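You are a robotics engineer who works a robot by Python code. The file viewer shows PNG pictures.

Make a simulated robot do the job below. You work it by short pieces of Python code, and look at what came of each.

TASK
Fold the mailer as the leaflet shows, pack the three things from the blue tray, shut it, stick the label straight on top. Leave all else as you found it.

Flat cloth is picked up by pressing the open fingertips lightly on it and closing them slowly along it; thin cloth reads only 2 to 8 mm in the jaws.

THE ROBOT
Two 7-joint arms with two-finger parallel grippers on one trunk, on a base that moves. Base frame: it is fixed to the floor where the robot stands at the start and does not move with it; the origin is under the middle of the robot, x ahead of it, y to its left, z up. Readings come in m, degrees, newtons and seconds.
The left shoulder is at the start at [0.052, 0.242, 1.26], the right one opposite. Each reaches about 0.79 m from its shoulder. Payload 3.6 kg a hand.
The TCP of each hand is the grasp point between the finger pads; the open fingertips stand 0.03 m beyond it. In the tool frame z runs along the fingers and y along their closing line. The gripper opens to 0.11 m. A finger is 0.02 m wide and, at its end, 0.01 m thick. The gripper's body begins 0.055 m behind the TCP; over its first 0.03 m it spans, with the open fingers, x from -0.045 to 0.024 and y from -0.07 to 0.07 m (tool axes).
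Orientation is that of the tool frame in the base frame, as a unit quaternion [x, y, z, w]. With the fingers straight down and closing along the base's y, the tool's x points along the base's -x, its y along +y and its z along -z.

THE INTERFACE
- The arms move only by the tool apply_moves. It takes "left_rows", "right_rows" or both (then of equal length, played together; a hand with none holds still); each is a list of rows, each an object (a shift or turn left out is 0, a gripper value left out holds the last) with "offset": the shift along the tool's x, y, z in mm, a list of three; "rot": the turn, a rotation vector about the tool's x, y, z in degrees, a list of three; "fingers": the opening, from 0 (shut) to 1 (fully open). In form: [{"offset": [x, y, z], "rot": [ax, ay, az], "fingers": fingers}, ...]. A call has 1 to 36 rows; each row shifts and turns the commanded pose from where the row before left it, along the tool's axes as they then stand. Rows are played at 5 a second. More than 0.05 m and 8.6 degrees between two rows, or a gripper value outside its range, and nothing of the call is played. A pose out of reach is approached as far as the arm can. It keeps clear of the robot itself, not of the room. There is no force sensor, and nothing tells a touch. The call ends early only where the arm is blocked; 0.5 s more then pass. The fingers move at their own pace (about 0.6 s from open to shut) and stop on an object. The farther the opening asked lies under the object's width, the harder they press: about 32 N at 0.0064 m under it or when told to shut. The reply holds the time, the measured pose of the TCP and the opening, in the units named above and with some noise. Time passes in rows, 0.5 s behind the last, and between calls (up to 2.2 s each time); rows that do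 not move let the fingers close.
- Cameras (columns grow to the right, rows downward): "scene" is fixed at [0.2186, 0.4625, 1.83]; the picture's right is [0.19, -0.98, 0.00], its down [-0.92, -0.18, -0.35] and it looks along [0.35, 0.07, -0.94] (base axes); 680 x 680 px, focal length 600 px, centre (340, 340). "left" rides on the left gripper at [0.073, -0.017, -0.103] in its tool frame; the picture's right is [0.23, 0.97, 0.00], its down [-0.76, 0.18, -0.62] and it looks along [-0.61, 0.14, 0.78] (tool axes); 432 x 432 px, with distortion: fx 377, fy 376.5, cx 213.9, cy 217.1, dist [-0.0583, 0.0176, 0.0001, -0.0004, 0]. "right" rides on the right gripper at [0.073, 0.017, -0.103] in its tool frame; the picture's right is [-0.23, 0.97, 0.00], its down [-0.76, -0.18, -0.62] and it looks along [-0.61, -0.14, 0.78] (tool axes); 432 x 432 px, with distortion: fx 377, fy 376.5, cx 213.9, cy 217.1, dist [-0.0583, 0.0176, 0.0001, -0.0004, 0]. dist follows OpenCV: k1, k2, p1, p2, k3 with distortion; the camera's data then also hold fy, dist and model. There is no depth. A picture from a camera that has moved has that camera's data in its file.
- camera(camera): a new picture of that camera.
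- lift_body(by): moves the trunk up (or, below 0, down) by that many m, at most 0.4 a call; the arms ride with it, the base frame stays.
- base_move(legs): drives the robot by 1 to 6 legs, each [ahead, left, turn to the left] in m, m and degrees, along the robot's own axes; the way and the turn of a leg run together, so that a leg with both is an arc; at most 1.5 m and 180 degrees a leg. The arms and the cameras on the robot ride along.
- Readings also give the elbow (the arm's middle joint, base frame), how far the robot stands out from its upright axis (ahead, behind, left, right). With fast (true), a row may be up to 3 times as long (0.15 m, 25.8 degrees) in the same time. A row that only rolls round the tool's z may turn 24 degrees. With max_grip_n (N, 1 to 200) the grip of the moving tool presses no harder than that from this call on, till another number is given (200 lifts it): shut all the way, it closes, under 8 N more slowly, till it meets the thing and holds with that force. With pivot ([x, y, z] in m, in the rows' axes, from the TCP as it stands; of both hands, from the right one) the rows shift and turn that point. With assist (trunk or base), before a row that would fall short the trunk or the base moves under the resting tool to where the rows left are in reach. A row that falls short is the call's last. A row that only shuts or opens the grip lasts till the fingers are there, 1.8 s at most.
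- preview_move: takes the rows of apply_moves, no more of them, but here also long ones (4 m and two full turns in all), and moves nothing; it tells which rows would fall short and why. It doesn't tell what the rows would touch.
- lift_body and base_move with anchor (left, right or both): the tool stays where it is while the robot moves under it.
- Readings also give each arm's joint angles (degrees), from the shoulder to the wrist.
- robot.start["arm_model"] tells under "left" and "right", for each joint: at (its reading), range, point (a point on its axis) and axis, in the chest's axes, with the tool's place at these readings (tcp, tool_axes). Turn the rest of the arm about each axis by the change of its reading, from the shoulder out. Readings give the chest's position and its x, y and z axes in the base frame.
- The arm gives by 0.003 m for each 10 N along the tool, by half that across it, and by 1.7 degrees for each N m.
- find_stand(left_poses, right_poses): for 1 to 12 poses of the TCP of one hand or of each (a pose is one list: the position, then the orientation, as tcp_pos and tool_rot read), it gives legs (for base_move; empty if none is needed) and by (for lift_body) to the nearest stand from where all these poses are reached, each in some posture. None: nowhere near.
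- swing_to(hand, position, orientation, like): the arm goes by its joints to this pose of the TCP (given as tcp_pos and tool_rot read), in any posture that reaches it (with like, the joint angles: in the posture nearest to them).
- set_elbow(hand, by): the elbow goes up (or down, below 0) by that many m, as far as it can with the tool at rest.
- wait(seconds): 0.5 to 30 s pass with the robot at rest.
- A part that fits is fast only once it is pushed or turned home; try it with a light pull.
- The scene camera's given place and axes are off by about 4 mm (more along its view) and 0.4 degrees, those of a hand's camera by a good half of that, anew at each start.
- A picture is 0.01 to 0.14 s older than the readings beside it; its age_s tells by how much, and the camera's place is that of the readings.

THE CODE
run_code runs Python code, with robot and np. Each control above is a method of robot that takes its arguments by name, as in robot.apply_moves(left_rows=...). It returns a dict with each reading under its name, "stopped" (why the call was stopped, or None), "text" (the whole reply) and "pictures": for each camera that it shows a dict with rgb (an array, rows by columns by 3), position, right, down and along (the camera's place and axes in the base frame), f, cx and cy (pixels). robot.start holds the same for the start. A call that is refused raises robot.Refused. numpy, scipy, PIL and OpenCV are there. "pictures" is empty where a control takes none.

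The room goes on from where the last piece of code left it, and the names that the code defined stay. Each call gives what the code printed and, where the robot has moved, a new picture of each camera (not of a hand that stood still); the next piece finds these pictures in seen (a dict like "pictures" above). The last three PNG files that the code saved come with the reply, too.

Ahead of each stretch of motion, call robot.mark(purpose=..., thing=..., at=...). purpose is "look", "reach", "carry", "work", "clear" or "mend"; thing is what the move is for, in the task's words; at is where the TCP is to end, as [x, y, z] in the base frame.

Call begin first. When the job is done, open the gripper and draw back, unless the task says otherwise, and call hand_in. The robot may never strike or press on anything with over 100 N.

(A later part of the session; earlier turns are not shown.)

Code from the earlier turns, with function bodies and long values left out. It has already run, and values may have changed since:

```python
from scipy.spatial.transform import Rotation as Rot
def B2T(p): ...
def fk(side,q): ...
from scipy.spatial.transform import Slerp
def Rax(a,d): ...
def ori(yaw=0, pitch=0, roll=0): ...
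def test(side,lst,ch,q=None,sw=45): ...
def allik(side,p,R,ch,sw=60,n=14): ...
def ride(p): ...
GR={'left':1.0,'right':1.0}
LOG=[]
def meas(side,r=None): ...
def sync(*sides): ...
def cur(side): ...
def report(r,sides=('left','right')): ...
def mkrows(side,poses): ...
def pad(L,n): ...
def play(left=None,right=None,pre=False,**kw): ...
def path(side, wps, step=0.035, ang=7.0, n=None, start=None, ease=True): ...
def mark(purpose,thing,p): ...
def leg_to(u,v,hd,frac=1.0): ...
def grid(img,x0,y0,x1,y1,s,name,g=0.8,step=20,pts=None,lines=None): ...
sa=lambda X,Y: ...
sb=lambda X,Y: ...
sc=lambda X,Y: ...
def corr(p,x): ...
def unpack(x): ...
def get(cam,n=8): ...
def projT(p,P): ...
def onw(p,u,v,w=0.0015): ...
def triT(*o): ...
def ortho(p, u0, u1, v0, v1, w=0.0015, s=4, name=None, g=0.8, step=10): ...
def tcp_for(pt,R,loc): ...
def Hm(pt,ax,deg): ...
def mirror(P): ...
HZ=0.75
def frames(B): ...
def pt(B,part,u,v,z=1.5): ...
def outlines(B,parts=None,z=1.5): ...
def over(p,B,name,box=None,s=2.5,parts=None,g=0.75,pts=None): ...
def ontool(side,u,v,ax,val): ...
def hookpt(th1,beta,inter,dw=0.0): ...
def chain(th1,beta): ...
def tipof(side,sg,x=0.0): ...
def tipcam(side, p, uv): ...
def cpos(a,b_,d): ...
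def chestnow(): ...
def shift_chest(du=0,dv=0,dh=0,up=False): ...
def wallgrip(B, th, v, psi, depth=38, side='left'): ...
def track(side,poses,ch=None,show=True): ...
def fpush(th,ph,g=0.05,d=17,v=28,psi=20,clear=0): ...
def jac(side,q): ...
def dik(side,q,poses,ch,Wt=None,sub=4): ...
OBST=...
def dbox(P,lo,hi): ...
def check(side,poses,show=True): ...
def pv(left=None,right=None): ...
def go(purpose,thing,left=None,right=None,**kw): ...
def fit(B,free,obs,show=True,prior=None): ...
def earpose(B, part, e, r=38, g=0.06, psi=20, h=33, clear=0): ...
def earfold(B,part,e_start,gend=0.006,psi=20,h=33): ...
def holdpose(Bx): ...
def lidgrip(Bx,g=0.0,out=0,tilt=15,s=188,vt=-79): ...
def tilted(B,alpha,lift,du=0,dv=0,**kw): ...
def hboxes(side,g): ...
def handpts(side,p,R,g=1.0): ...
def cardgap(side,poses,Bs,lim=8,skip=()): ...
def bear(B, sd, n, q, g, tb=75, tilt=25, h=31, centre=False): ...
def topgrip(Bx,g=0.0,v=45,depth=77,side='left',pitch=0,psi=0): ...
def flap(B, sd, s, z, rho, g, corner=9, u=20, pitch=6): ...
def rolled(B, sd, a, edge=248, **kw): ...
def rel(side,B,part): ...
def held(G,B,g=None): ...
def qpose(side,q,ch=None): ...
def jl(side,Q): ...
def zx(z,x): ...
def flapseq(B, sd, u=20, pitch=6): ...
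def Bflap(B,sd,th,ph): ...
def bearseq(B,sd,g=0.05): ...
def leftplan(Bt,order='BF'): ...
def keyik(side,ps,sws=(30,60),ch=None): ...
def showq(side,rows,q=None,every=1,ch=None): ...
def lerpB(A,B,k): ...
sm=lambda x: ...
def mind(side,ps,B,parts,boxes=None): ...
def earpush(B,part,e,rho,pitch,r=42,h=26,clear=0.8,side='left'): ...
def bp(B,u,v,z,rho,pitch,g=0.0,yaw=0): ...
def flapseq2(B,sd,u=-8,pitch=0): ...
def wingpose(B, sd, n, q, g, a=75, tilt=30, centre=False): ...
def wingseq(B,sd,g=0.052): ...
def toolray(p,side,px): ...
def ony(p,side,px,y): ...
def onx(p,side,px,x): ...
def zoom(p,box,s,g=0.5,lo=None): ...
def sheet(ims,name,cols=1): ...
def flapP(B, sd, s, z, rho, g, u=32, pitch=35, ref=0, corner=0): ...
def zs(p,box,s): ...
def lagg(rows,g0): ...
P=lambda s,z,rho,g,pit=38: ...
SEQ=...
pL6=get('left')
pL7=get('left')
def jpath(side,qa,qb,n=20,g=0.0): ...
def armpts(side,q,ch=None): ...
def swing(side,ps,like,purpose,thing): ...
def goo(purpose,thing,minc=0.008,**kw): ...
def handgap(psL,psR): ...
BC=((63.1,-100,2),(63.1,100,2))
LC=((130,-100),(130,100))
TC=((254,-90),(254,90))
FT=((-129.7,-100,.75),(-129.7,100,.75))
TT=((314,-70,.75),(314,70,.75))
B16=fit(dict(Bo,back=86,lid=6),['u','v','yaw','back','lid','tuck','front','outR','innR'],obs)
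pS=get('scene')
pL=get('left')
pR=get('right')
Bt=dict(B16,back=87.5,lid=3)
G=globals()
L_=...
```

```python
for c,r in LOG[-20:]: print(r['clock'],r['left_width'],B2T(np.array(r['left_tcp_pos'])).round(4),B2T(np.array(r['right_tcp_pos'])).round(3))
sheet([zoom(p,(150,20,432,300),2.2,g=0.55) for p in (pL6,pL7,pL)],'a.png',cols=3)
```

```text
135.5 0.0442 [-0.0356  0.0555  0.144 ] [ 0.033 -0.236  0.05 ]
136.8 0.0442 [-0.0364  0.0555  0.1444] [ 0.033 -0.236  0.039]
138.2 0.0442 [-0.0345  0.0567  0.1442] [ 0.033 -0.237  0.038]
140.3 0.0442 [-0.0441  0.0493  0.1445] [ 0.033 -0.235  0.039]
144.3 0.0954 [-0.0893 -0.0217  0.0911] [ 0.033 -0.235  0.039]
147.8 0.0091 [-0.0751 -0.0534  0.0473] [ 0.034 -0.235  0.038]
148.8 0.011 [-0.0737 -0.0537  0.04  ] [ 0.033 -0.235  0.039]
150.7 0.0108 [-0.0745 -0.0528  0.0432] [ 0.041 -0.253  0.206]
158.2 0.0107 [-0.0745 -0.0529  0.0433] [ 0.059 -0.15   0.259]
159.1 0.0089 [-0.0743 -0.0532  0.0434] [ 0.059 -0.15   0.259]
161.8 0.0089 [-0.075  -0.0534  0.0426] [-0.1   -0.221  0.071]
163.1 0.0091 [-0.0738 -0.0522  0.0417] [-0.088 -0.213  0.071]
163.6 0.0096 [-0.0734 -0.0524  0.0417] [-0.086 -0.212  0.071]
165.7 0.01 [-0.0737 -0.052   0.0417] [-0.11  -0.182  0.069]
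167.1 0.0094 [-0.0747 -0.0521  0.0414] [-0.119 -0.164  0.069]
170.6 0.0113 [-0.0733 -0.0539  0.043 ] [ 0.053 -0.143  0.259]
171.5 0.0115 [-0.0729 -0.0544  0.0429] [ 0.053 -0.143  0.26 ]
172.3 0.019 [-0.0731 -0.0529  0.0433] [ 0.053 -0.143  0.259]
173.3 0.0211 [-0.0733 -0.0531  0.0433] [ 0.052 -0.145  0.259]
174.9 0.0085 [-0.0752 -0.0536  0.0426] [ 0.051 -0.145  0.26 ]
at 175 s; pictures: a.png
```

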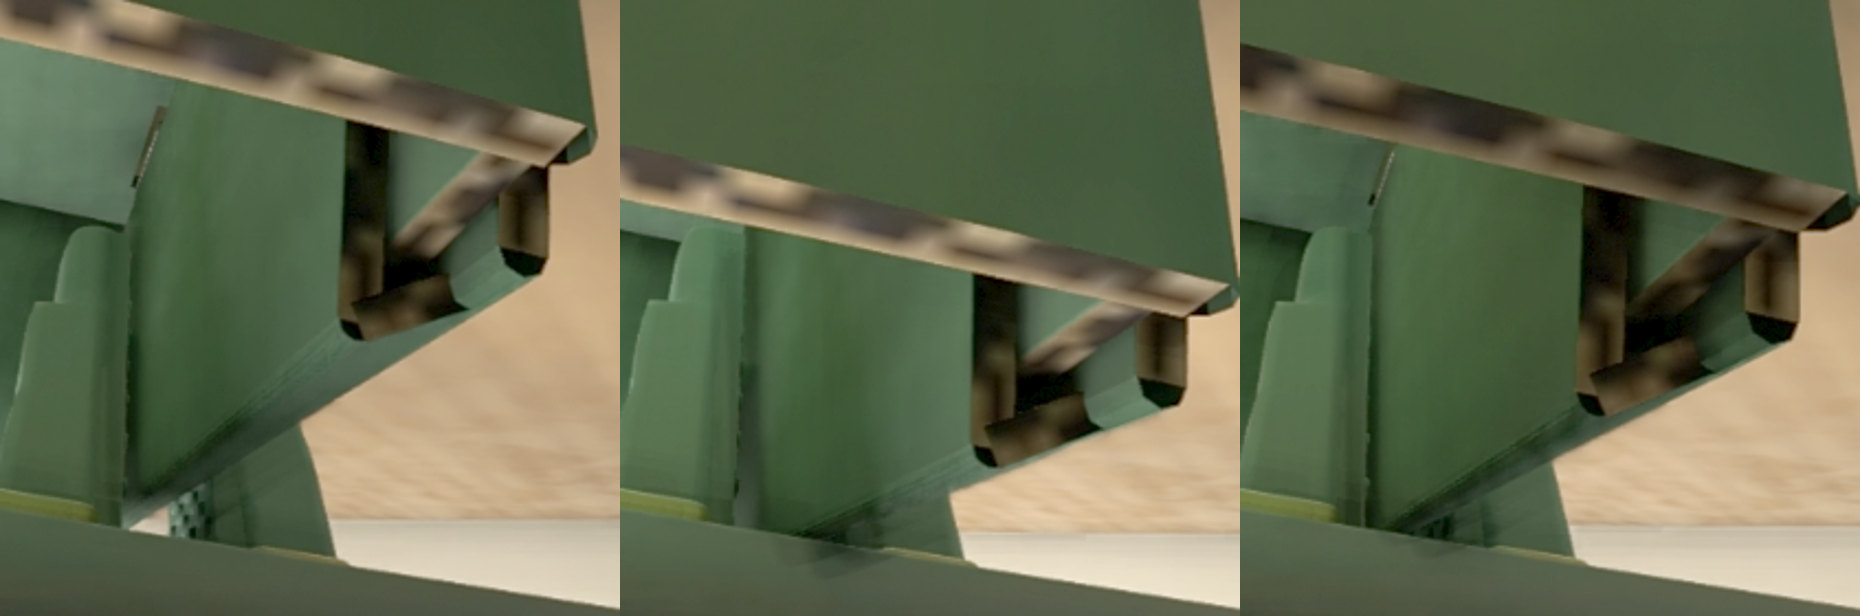

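```python
def fpinch(B,ang,v,z,pitch,g):
    Bx=dict(B,front=ang); F=frames(Bx); R=F['base'][:3,:3]@Rax('y',ang-90)@ori(90,pitch,0)
    return (tcp_for((F['front']@[-64.2-z,v,0.75,1])[:3]/1000,R,[0,0,0.03]),R,g/110)
B17=fit(Bt,['u','v','yaw','back','lid','tuck','front'],[(pR,'base',BC,(150,64)),(pR,'base',BC,(60,96)),(pR,'lid',TC,(100,141)),(pR,'lid',TC,(330,52)),(pR,'tuck',TT,(150,175)),(pR,'tuck',TT,(400,63)),(pR,'lid',(130,100),(277,26)),(pS,'front',FT,(330,391)),(pS,'front',FT,(370,353)),(pL,'front',FT,(200,67))],prior={'u':1,'v':1,'yaw':2})
Bq=dict(B16,back=88,lid=0)
R0=cur('right')[1]
def mixR(Ra,Rb,t): return Slerp([0,1],Rot.from_matrix([Ra,Rb]))(t).as_matrix()
pre=fpinch(Bq,83.5,0,105,25,30)
def tipat(B,xyz,R,g=0): return (tcp_for((frames(B)['base']@[*xyz,1])[:3]/1000,R,[0,0,0.03]),R,g)
Rm=bp(Bq,0,0,0,33,-3)[1]
wp=[tipat(Bq,(77,-44,246),Rm),tipat(Bq,(70,-48,264),Rm),tipat(Bq,(30,-45,255),mixR(Rm,pre[1],0.15)),tipat(Bq,(-45,-25,175),mixR(Rm,pre[1],0.7),0.15),pre]
rows=path('right',wp)
print(len(rows)); check('right',rows); q=showq('right',rows,every=3); cardgap('right',rows,Bq)
psL=(*cur('left')[:2],0.08)
print([handgap(psL,r_) for r_ in rows[-4:]])
for v in (0,10,20):
    e=fpinch(Bq,91,v,16,25,2); print(v,handgap(psL,e),handgap(psL,fpinch(Bq,83.5,v,16,25,30))); cardgap('right',[e],dict(Bq,front=91))
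showq('right',path('right',[fpinch(Bq,83.5,15,16,25,30),fpinch(Bq,91,15,16,25,2)],start=pre),q=q,every=2)
```

```text
{'u': -30.01, 'v': -143.08, 'yaw': 37.49, 'back': 94.23, 'lid': -1.8, 'tuck': 1.49, 'front': 79.81} res [ 2.1  0.7 -0.8  1.3  1.  -3.1 -0.3  0.  -3.8 -1.   0.1]
17
right {'shelf': (0.043, 2, 10)} q min [ 71  43 -94  84  90 -88  -6] max [ 98  58 -86 127 146 -68  61] end elbow [ 0.   -0.57  0.35]
0 [ 0.06  -0.146  0.261] [ 98.  43. -94.  85. 142. -87.  61.] sw 93 E [ 0.03 -0.48  0.44]
3 [ 0.039 -0.176  0.282] [ 98.  51. -90.  95. 143. -87.  53.] sw 90 E [ 0.02 -0.53  0.44]
6 [ 0.002 -0.194  0.261] [ 94.  55. -88. 107. 134. -83.  40.] sw 89 E [ 0.02 -0.55  0.42]
9 [-0.025 -0.207  0.228] [ 88.  58. -86. 116. 124. -79.  25.] sw 88 E [ 0.01 -0.56  0.4 ]
12 [-0.054 -0.21   0.188] [ 80.  58. -86. 123. 110. -74.  10.] sw 88 E [ 0.01 -0.57  0.38]
15 [-0.083 -0.209  0.139] [ 72.  57. -88. 127.  93. -69.  -4.] sw 88 E [ 0.   -0.57  0.35]
16 [-0.087 -0.209  0.131] [ 71.  56. -88. 127.  90. -68.  -6.] sw 88 E [ 0.   -0.57  0.35]
   right ('f+', 'tuck') [(0, 0.0), (1, 0.0)]
   right ('f-', 'tuck') [(0, 0.0), (1, 0.0), (2, 7.7)]
   right ('F-', 'tuck') [(0, 1.4)]
[(46, ('body', 'f+')), (39, ('body', 'f+')), (34, ('body', 'f-')), (31, ('body', 'f-'))]
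0 (35, ('body', 'box')) (35, ('body', 'box'))
   right ('f+', 'front') [(0, 1.0)]
   right ('F+', 'front') [(0, 1.0)]
   right ('f-', 'front') [(0, 1.0)]
   right ('F-', 'front') [(0, 1.0)]
10 (25, ('body', 'box')) (25, ('body', 'box'))
   right ('f+', 'front') [(0, 1.0)]
   right ('F+', 'front') [(0, 1.0)]
   right ('f-', 'front') [(0, 1.0)]
   right ('F-', 'front') [(0, 1.0)]
20 (15, ('body', 'box')) (15, ('body', 'box'))
   right ('f+', 'front') [(0, 1.0)]
   right ('F+', 'front') [(0, 1.0)]
   right ('f-', 'front') [(0, 1.0)]
   right ('F-', 'front') [(0, 1.0)]
0 [-0.087 -0.206  0.112] [ 68.  55. -89. 125.  87. -66.  -7.] sw 88 E [-0.   -0.56  0.34]
2 [-0.088 -0.195  0.052] [ 62.  50. -91. 116.  80. -60. -11.] sw 87 E [-0.01 -0.54  0.3 ]
4 [-0.085 -0.189  0.043] [ 63.  47. -91. 111.  88. -61. -14.] sw 88 E [-0.   -0.53  0.3 ]
5 [-0.083 -0.188  0.043] [ 64.  47. -92. 109.  92. -62. -16.] sw 88 E [-0.   -0.52  0.3 ]
at 175 s; pictures: none, as the robot has not moved
```

```python
r=goo('reach','mailer front wall',right=rows,max_grip_n=200)
pS=get('scene');pL=get('left');pR=get('right')
over(pS,Bq,'a.png',s=2.6); over(pR,Bq,'b.png',s=2.8); over(pL,Bq,'c.png',s=2.4)
```

```text
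right {'shelf': (0.043, 2, 10)} q min [ 71  43 -94  84  90 -88  -6] max [ 98  58 -86 127 146 -68  61] end elbow [ 0.   -0.57  0.35]
17 rows: every row is in reach
t 179.2 stopped: None
  left tcp [-0.0752 -0.0537  0.0423] err mm [-0.8 -0.1  1.1] deg [-0.3 -0.1 -0. ] w 0.0085 elbow [-0.433 -0.028  0.145] q [  26   -3  -54   91   16 -103   89]
  right tcp [-0.0881 -0.2099  0.1317] err mm [-1.5 -0.5  0.8] deg [-0.1  0.2 -0. ] w 0.0299 elbow [-0.    -0.565  0.347] q [ 71  57 -88 127  90 -68  -6]
at 179 s; pictures: scene, right, a.png, b.png, c.png
```

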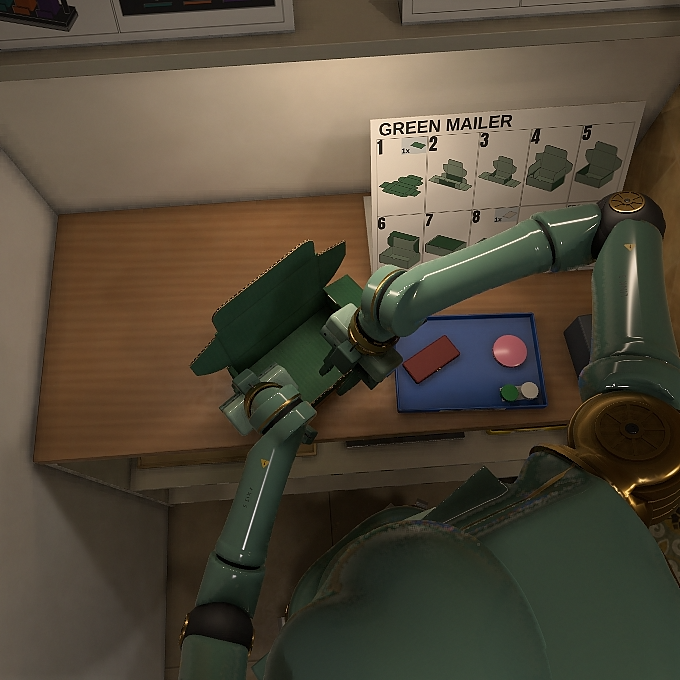

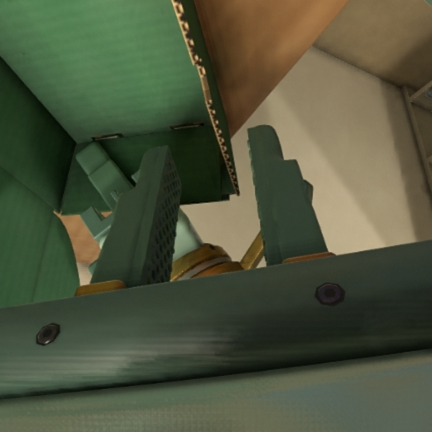

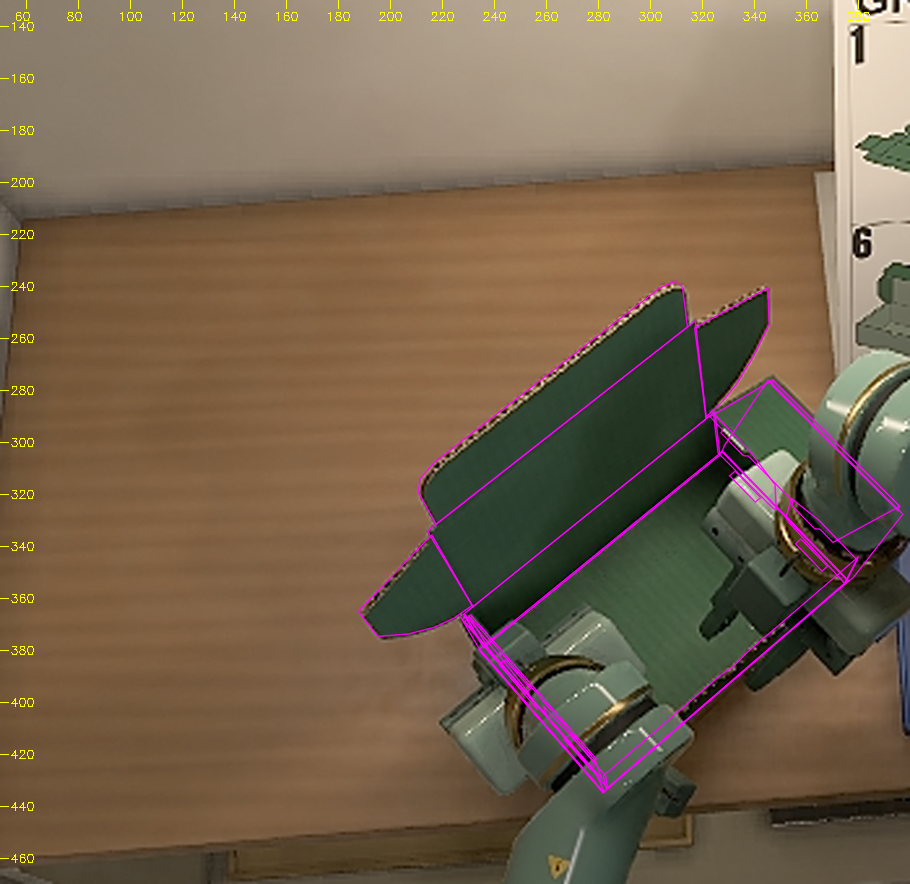

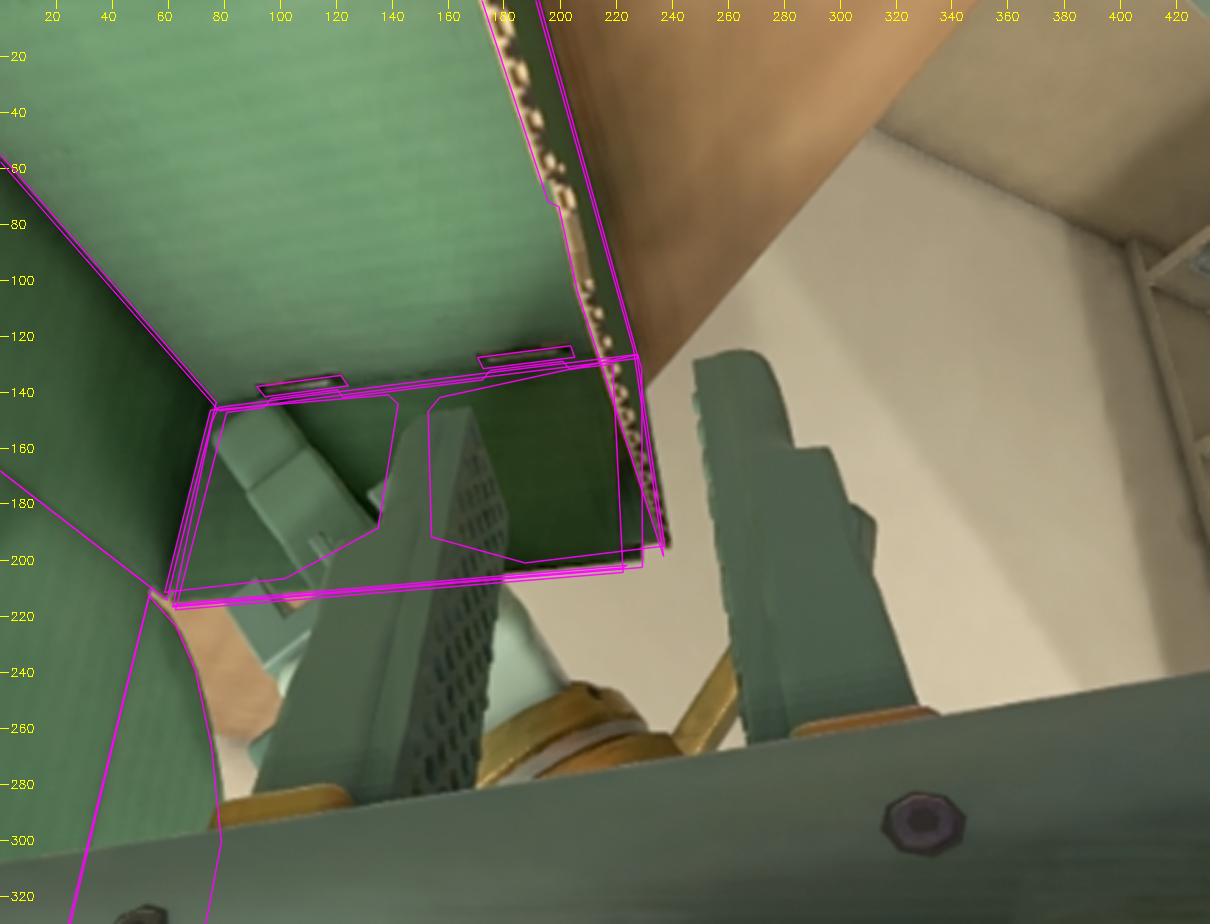

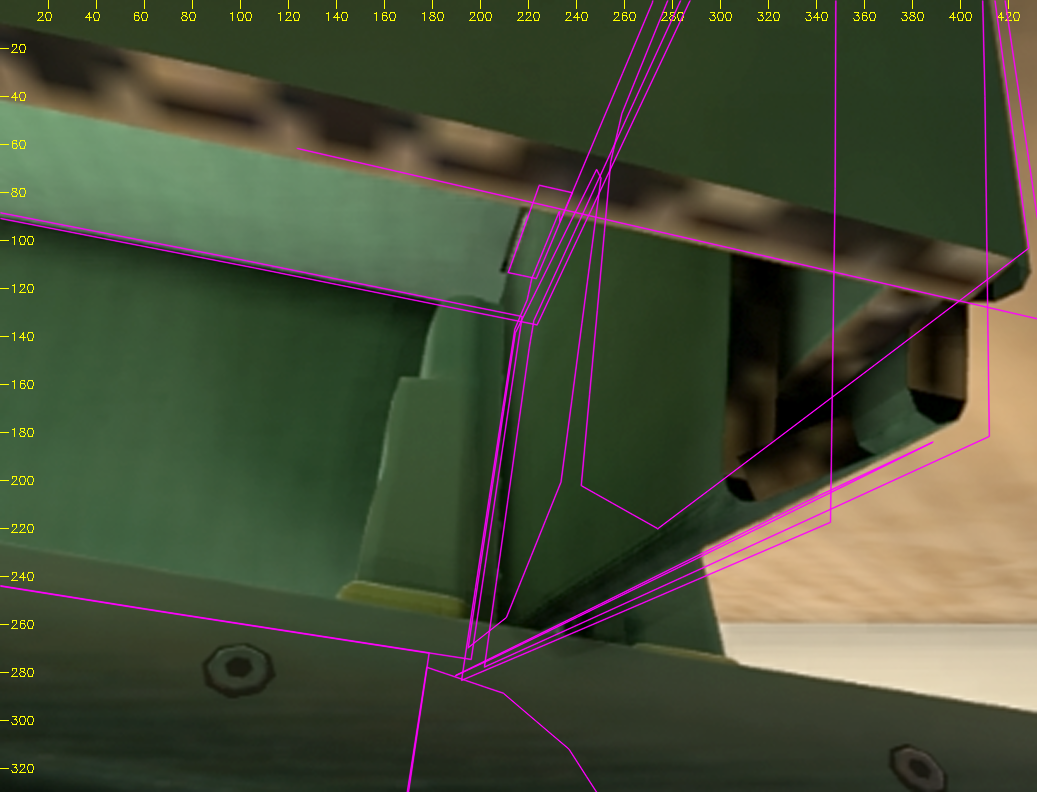

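```python
pR=get('right',16); pRa=pR
sheet([zoom(pR,(70,120,150,160),14,g=0.5),zoom(pR,(150,110,230,150),14,g=0.5)],'a.png')
over(pR,Bq,'b.png',box=(140,0,280,220),s=5)
```

```text
at 179 s; pictures: a.png, b.png
```

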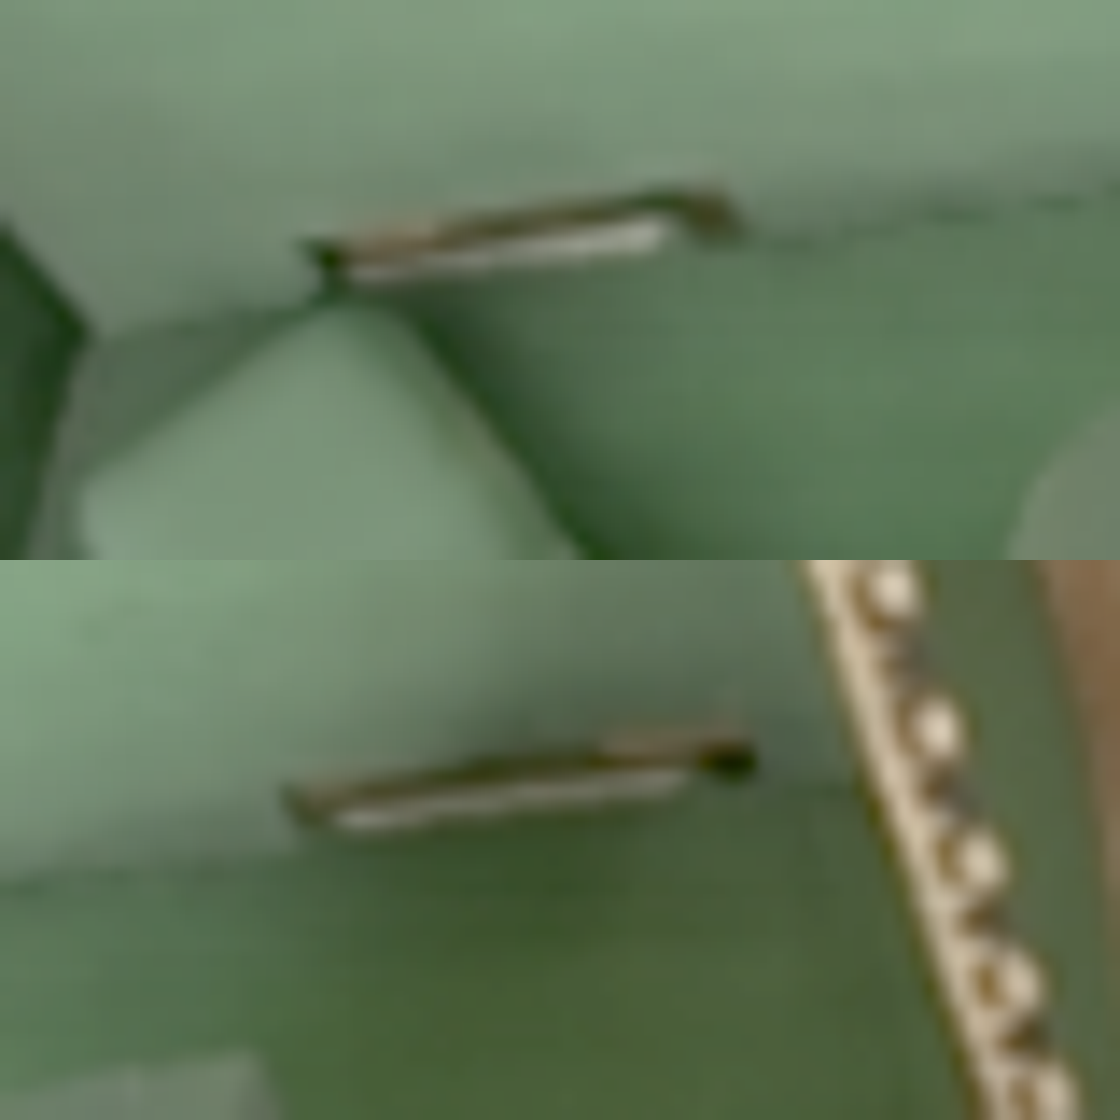

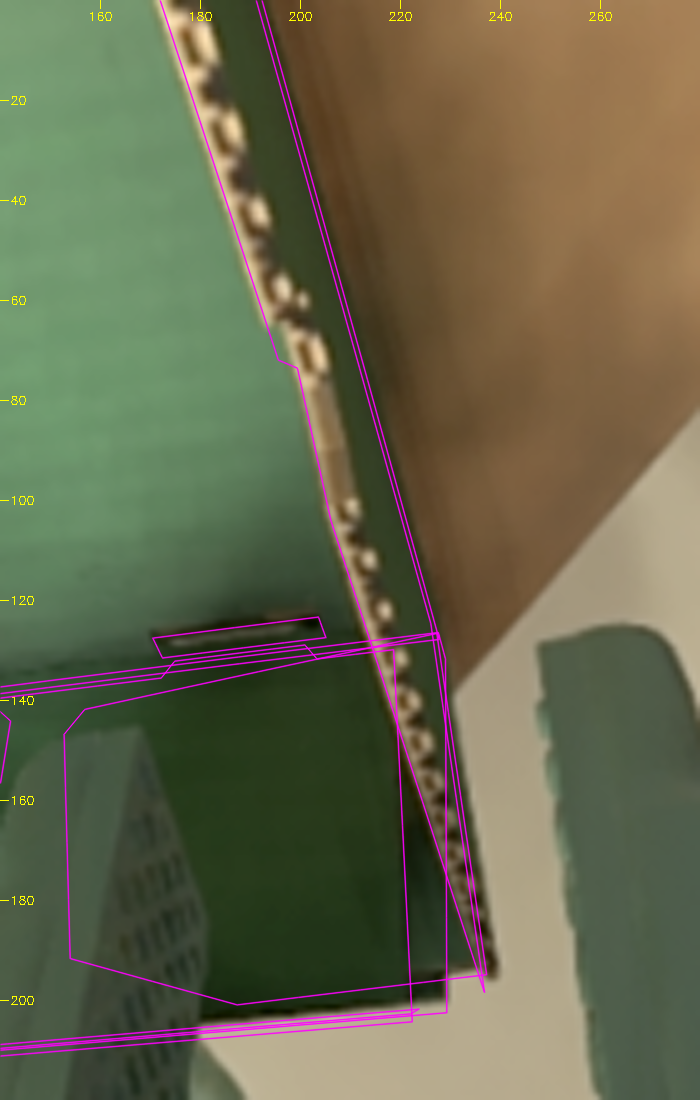

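```python
a=path('right',[fpinch(Bq,83.3,15,16,25,24)])
e=fpinch(Bq,83.3,15,16,25,0)
rows=a+[e,e]+[fpinch(Bq,x,15,16,25,0) for x in (83.3,86,89,90.8)]
cardgap('right',a,Bq,lim=6)
r=goo('work','mailer front wall',right=rows,max_grip_n=200)
pS=get('scene');pL=get('left');pR=get('right',16)
Bq2=dict(Bq,front=90)
over(pR,Bq2,'b.png',s=2.8); sheet([zoom(p,(150,20,432,300),2.2,g=0.55) for p in (pL7,pL)],'a.png',cols=2)
```

```text
right {'tray': (0.052, 4, 18)} q min [ 61  47 -92 109  78 -67 -16] max [ 70  56 -89 126  92 -59  -6] end elbow [-0.   -0.52  0.3 ]
11 rows: every row is in reach
t 182.6 stopped: None
  left tcp [-0.073  -0.0532  0.0427] err mm [1.4 0.4 1.5] deg [-0.3  0.1  0.3] w 0.0086 elbow [-0.431 -0.029  0.144] q [  26   -3  -54   91   16 -103   89]
  right tcp [-0.0847 -0.1887  0.0446] err mm [-1.2 -0.7  1.8] deg [ 0.9 -1.2  0.3] w 0.003 elbow [-0.003 -0.53   0.301] q [ 63  48 -91 111  90 -62 -15]
at 183 s; pictures: scene, right, b.png, a.png
```

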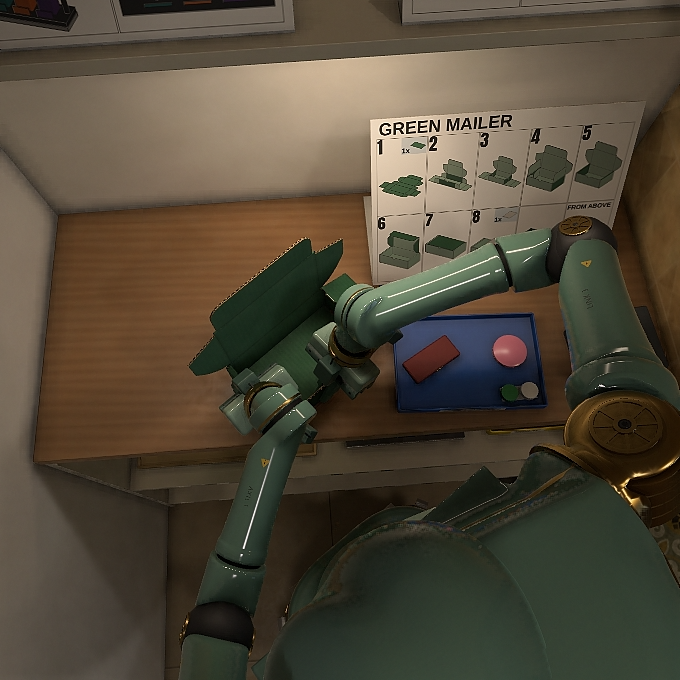

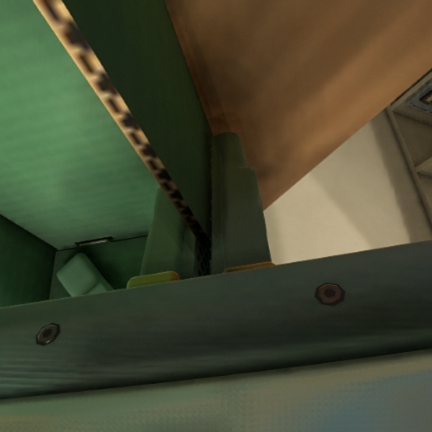

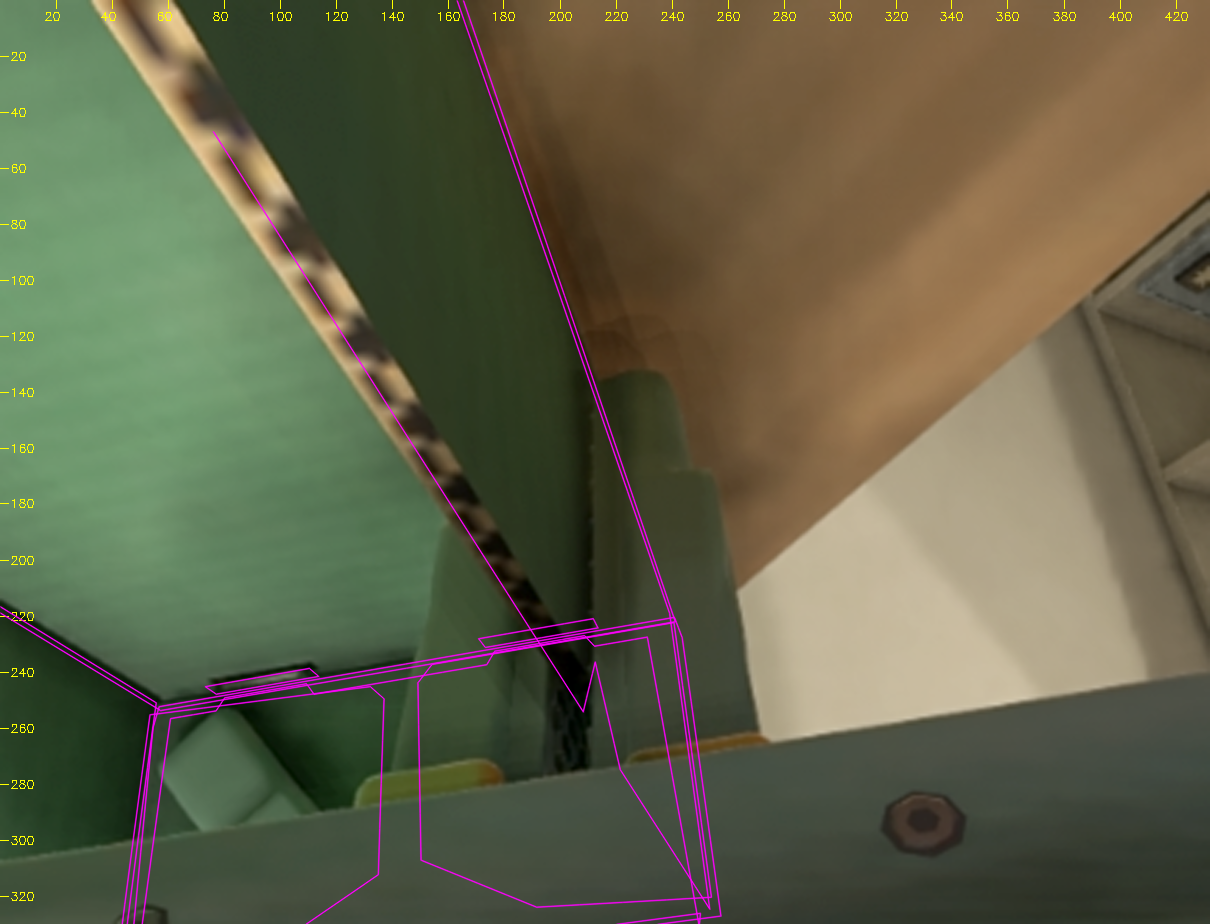

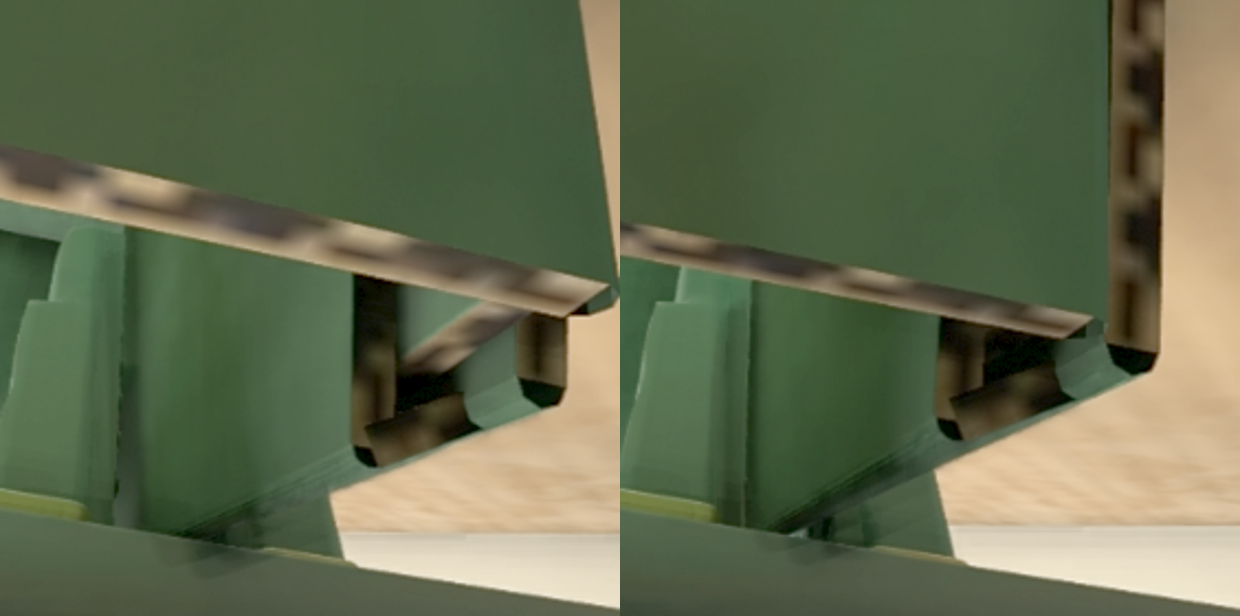

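```python
pL8=pL;pR8=pR
p0,RL=cur('left'); ub=frames(Bq)['base'][:3,0]; PL0=p0+0.0015*ub
print(p0)
rows=[(PL0+[0,0,-d/1000],RL) for d in (2.5,5,7.5,7.5)]
r=goo('work','mailer left side wall',left=rows)
pL=get('left');pR=get('right',16)
sheet([zoom(p,(150,20,432,300),2.2,g=0.55) for p in (pL8,pL)]+[zoom(p,(45,215,165,285),5.1,g=0.5) for p in (pR8,pR)],'a.png',cols=2)
```

```text
[-0.0744 -0.0536  0.0412]
left {'table': (0.052, 3, 40)} q min [  26   -2  -55   90   15 -102   89] max [  26   -2  -54   90   15 -101   89] end elbow [-0.43 -0.02  0.14]
4 rows: every row is in reach
t 183.7 stopped: None
  left tcp [-0.0734 -0.0535  0.0422] err mm [-0.2 -0.8  8.5] deg [-0.  -0.5  0.1] w 0.0085 elbow [-0.431 -0.027  0.142] q [  26   -2  -54   91   15 -102   89]
  right tcp [-0.0843 -0.1883  0.0421] err mm [-0.8 -0.3 -0.7] deg [ 0.6 -0.6  0.1] w 0.0026 elbow [-0.004 -0.529  0.302] q [ 63  47 -91 110  91 -62 -15]
at 184 s; pictures: scene, a.png
```

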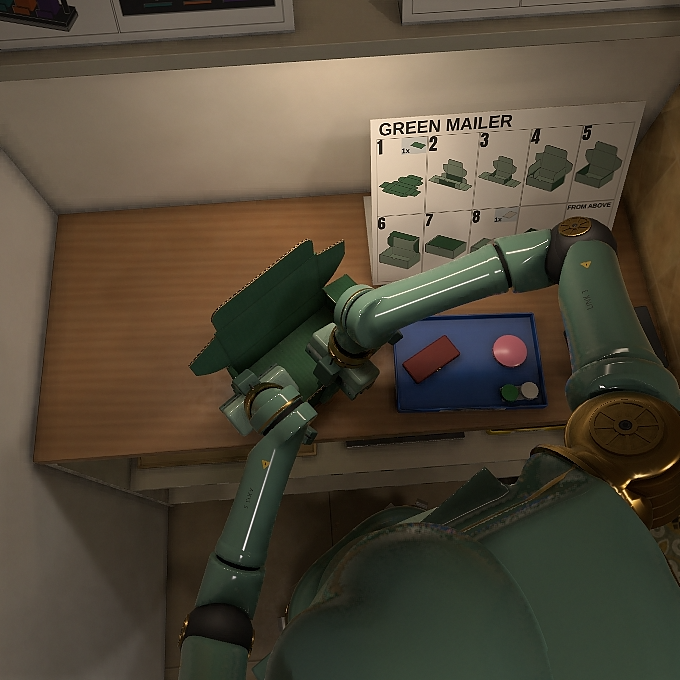

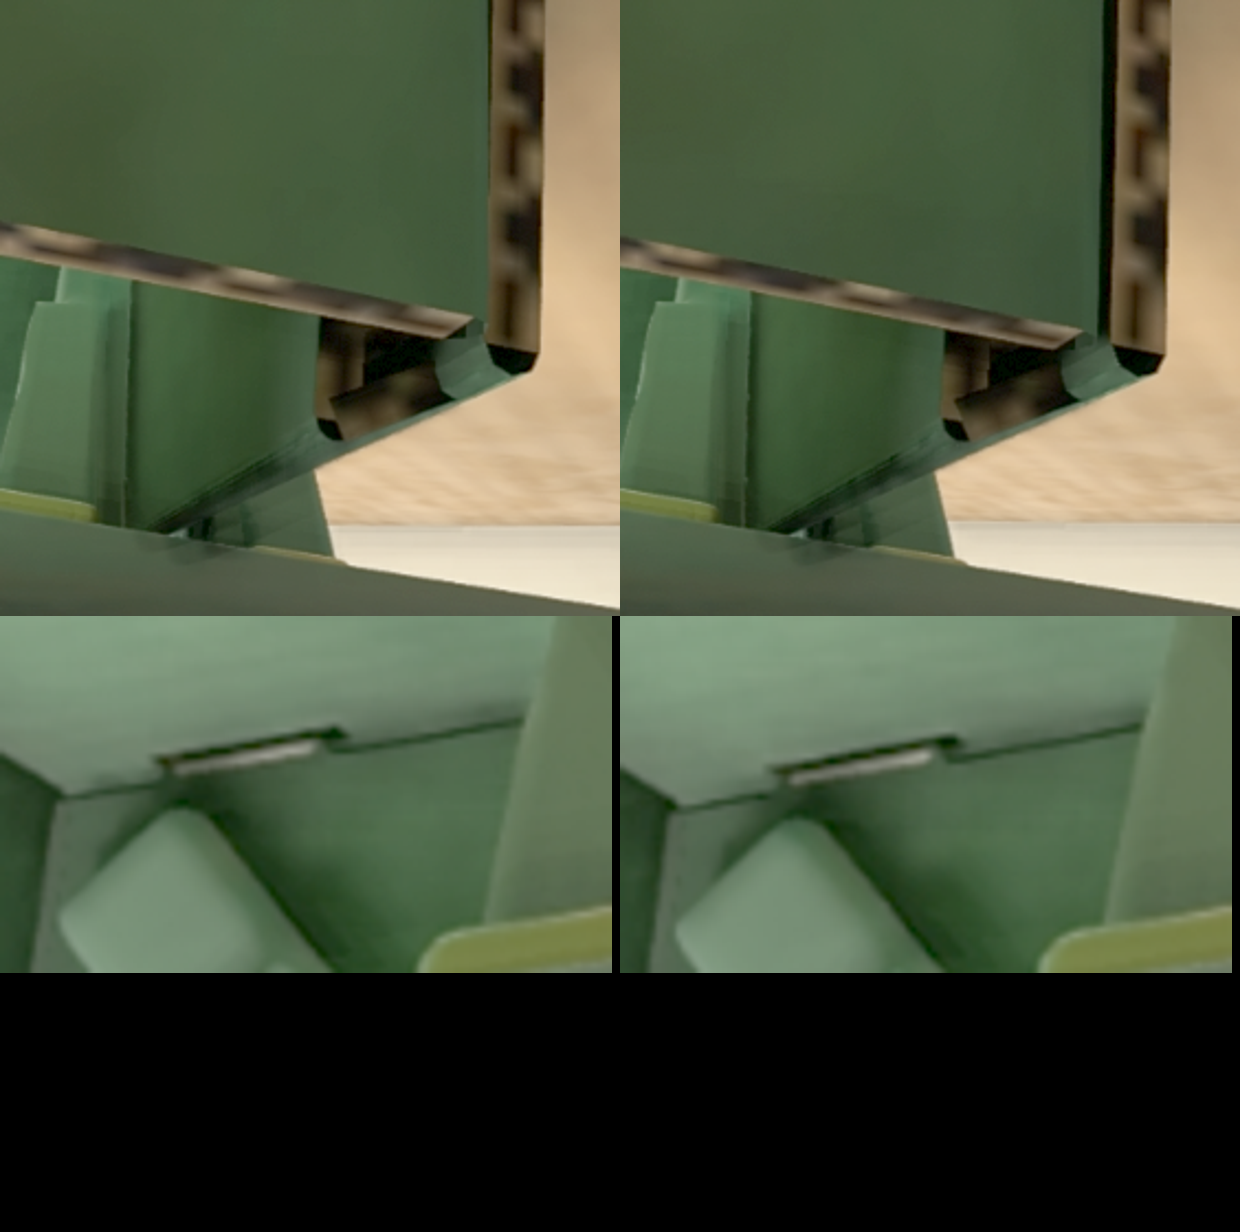

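```python
pL9=pL;pR9=pR
c=(*cur('left')[:2],GR['left'])
r=goo('work','mailer left side wall',left=[c,c,c],max_grip_n=3)
pL=get('left');pR=get('right',16)
sheet([zoom(p,(150,20,432,300),2.2,g=0.55) for p in (pL9,pL)]+[zoom(p,(45,185,165,305),5.1,g=0.5) for p in (pR9,pR)],'a.png',cols=2)
```

```text
left {'table': (0.052, 2, 40)} q min [  27   -2  -54   89   15 -101   89] max [  27   -2  -54   89   15 -101   89] end elbow [-0.43 -0.02  0.14]
3 rows: every row is in reach
t 184.4 stopped: None
  left tcp [-0.0734 -0.0535  0.0422] err mm [-0.2 -0.8  8.5] deg [ 0.1 -0.6  0.1] w 0.0085 elbow [-0.435 -0.025  0.142] q [  26   -2  -54   91   15 -102   89]
  right tcp [-0.0842 -0.1882  0.0421] err mm [-0.8 -0.2 -0.7] deg [ 0.5 -0.5  0.1] w 0.0026 elbow [-0.005 -0.522  0.303] q [ 63  47 -91 110  91 -62 -16]
at 184 s; pictures: scene, a.png
```

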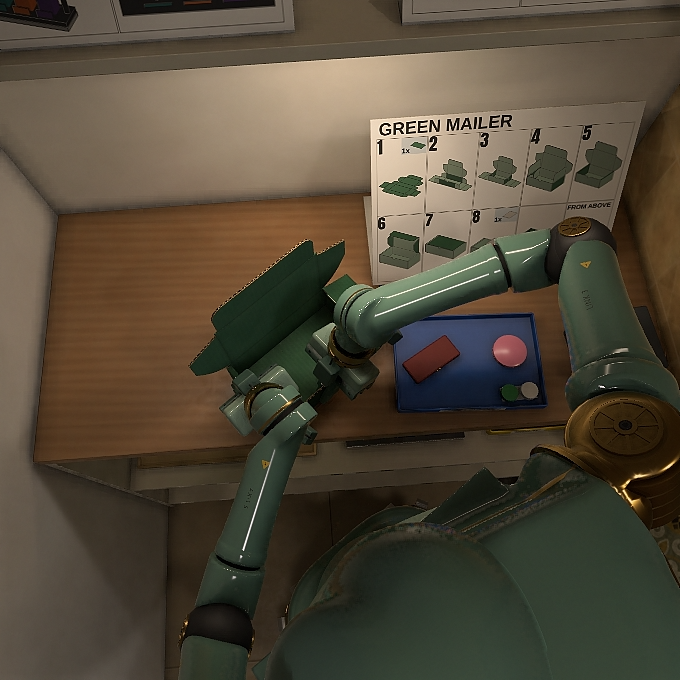

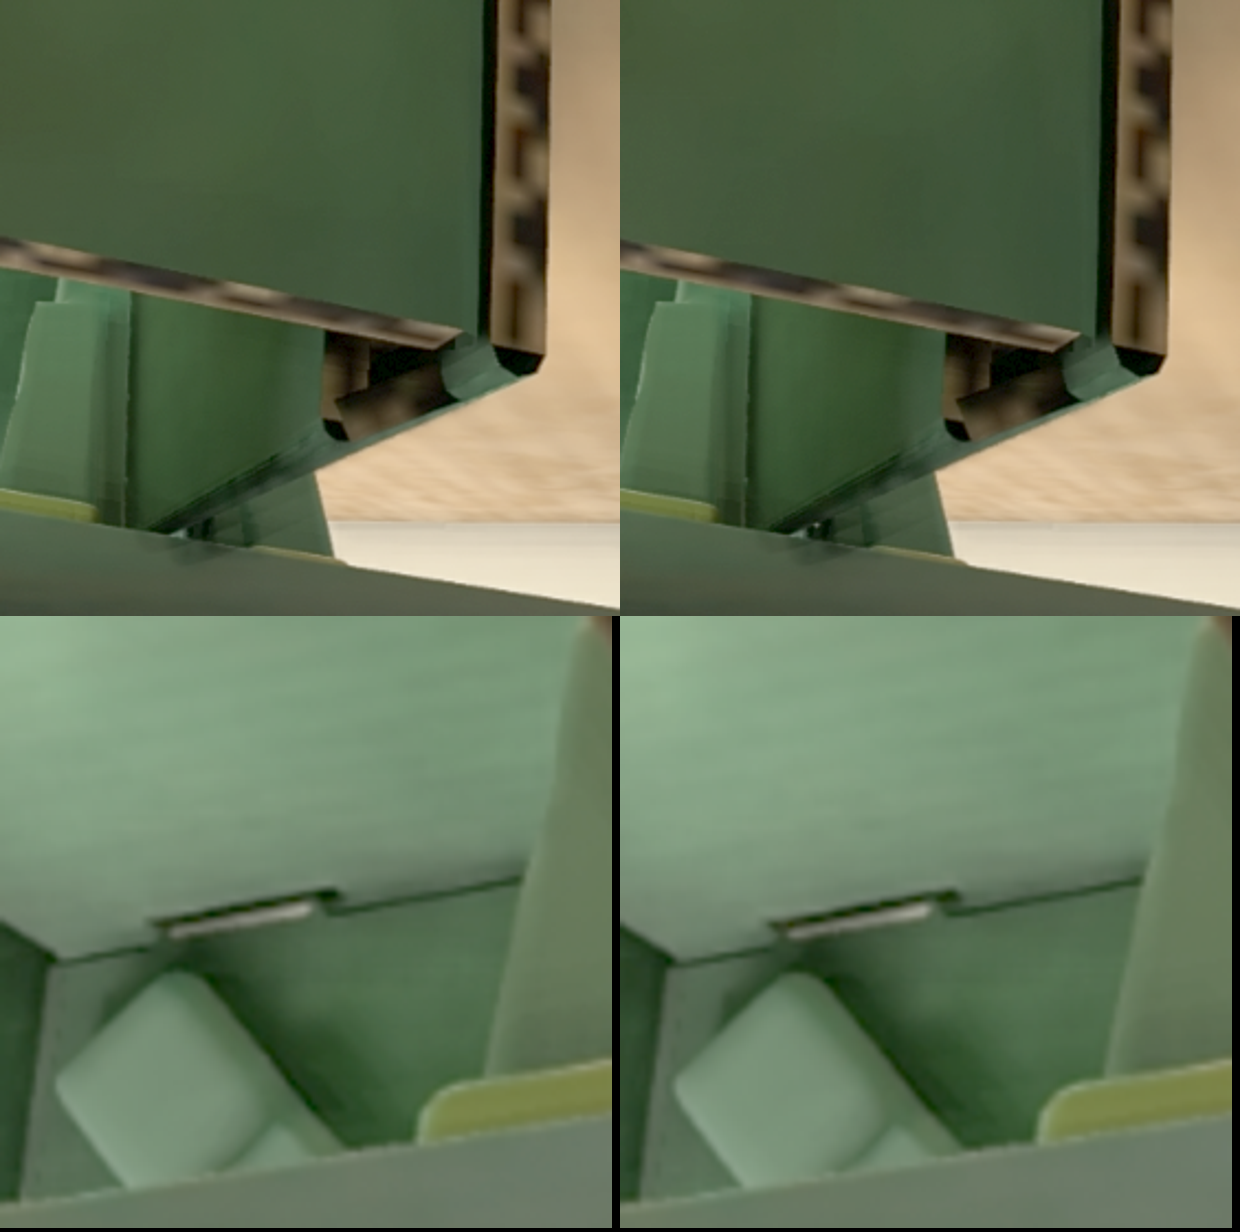

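```python
c=(*cur('left')[:2],9.8/110)
r=goo('work','mailer left side wall',left=[c,c,c],max_grip_n=3)
pL=get('left');pR=get('right',16)
sheet([zoom(p,(150,20,432,300),2.2,g=0.55) for p in (pL9,pL)]+[zoom(p,(45,185,165,305),5.1,g=0.5) for p in (pR9,pR)],'a.png',cols=2)
```

```text
left {'table': (0.052, 2, 40)} q min [  27   -2  -54   89   15 -101   89] max [  27   -2  -54   89   15 -101   89] end elbow [-0.43 -0.02  0.14]
3 rows: every row is in reach
t 185.2 stopped: None
  left tcp [-0.0733 -0.0539  0.0394] err mm [-0.1 -1.2  5.7] deg [-0.6  0.2 -0.2] w 0.0094 elbow [-0.432 -0.025  0.143] q [  26   -3  -54   90   16 -102   88]
  right tcp [-0.0845 -0.1883  0.0421] err mm [-1.  -0.3 -0.7] deg [ 0.3 -0.3 -0.1] w 0.0026 elbow [-0.005 -0.522  0.303] q [ 63  47 -91 110  91 -62 -15]
at 185 s; pictures: scene, a.png
```

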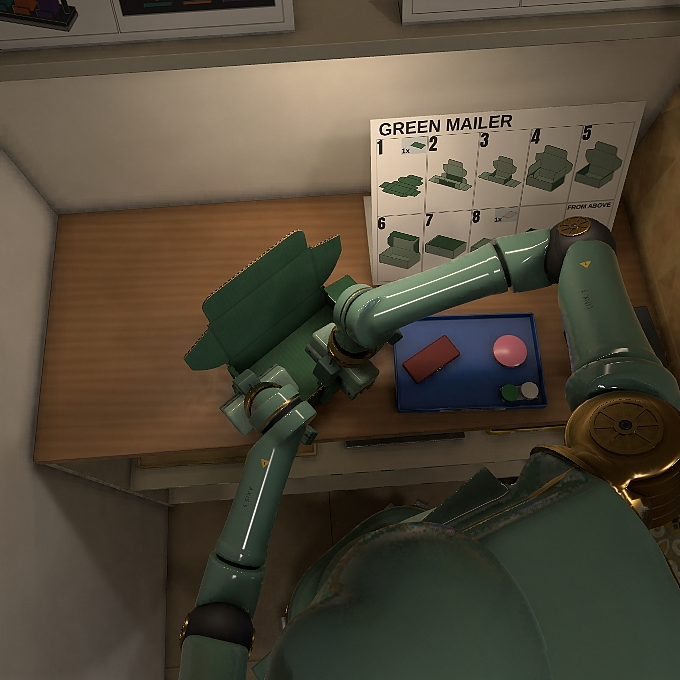

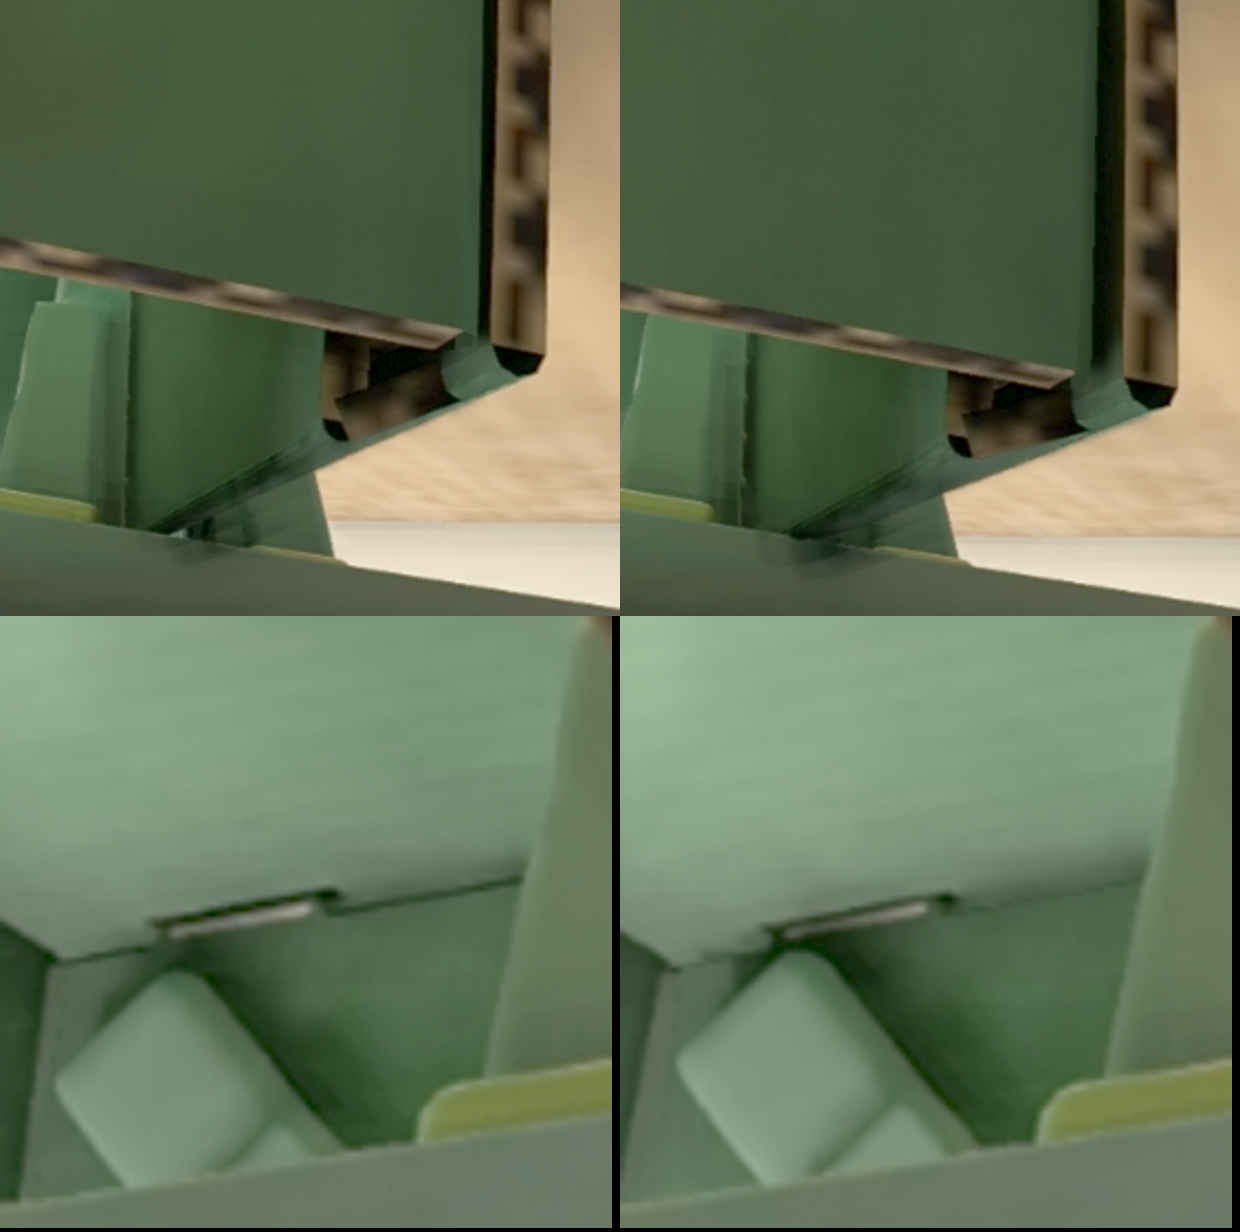

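```python
from scipy.ndimage import map_coordinates
import matplotlib; 
```

```text
Traceback (most recent call last):
  File "code149", line 2, in <module>
    import matplotlib;
    ^^^^^^^^^^^^^^^^^
ModuleNotFoundError: No module named 'matplotlib'
at 185 s; pictures: none, as the robot has not moved
```

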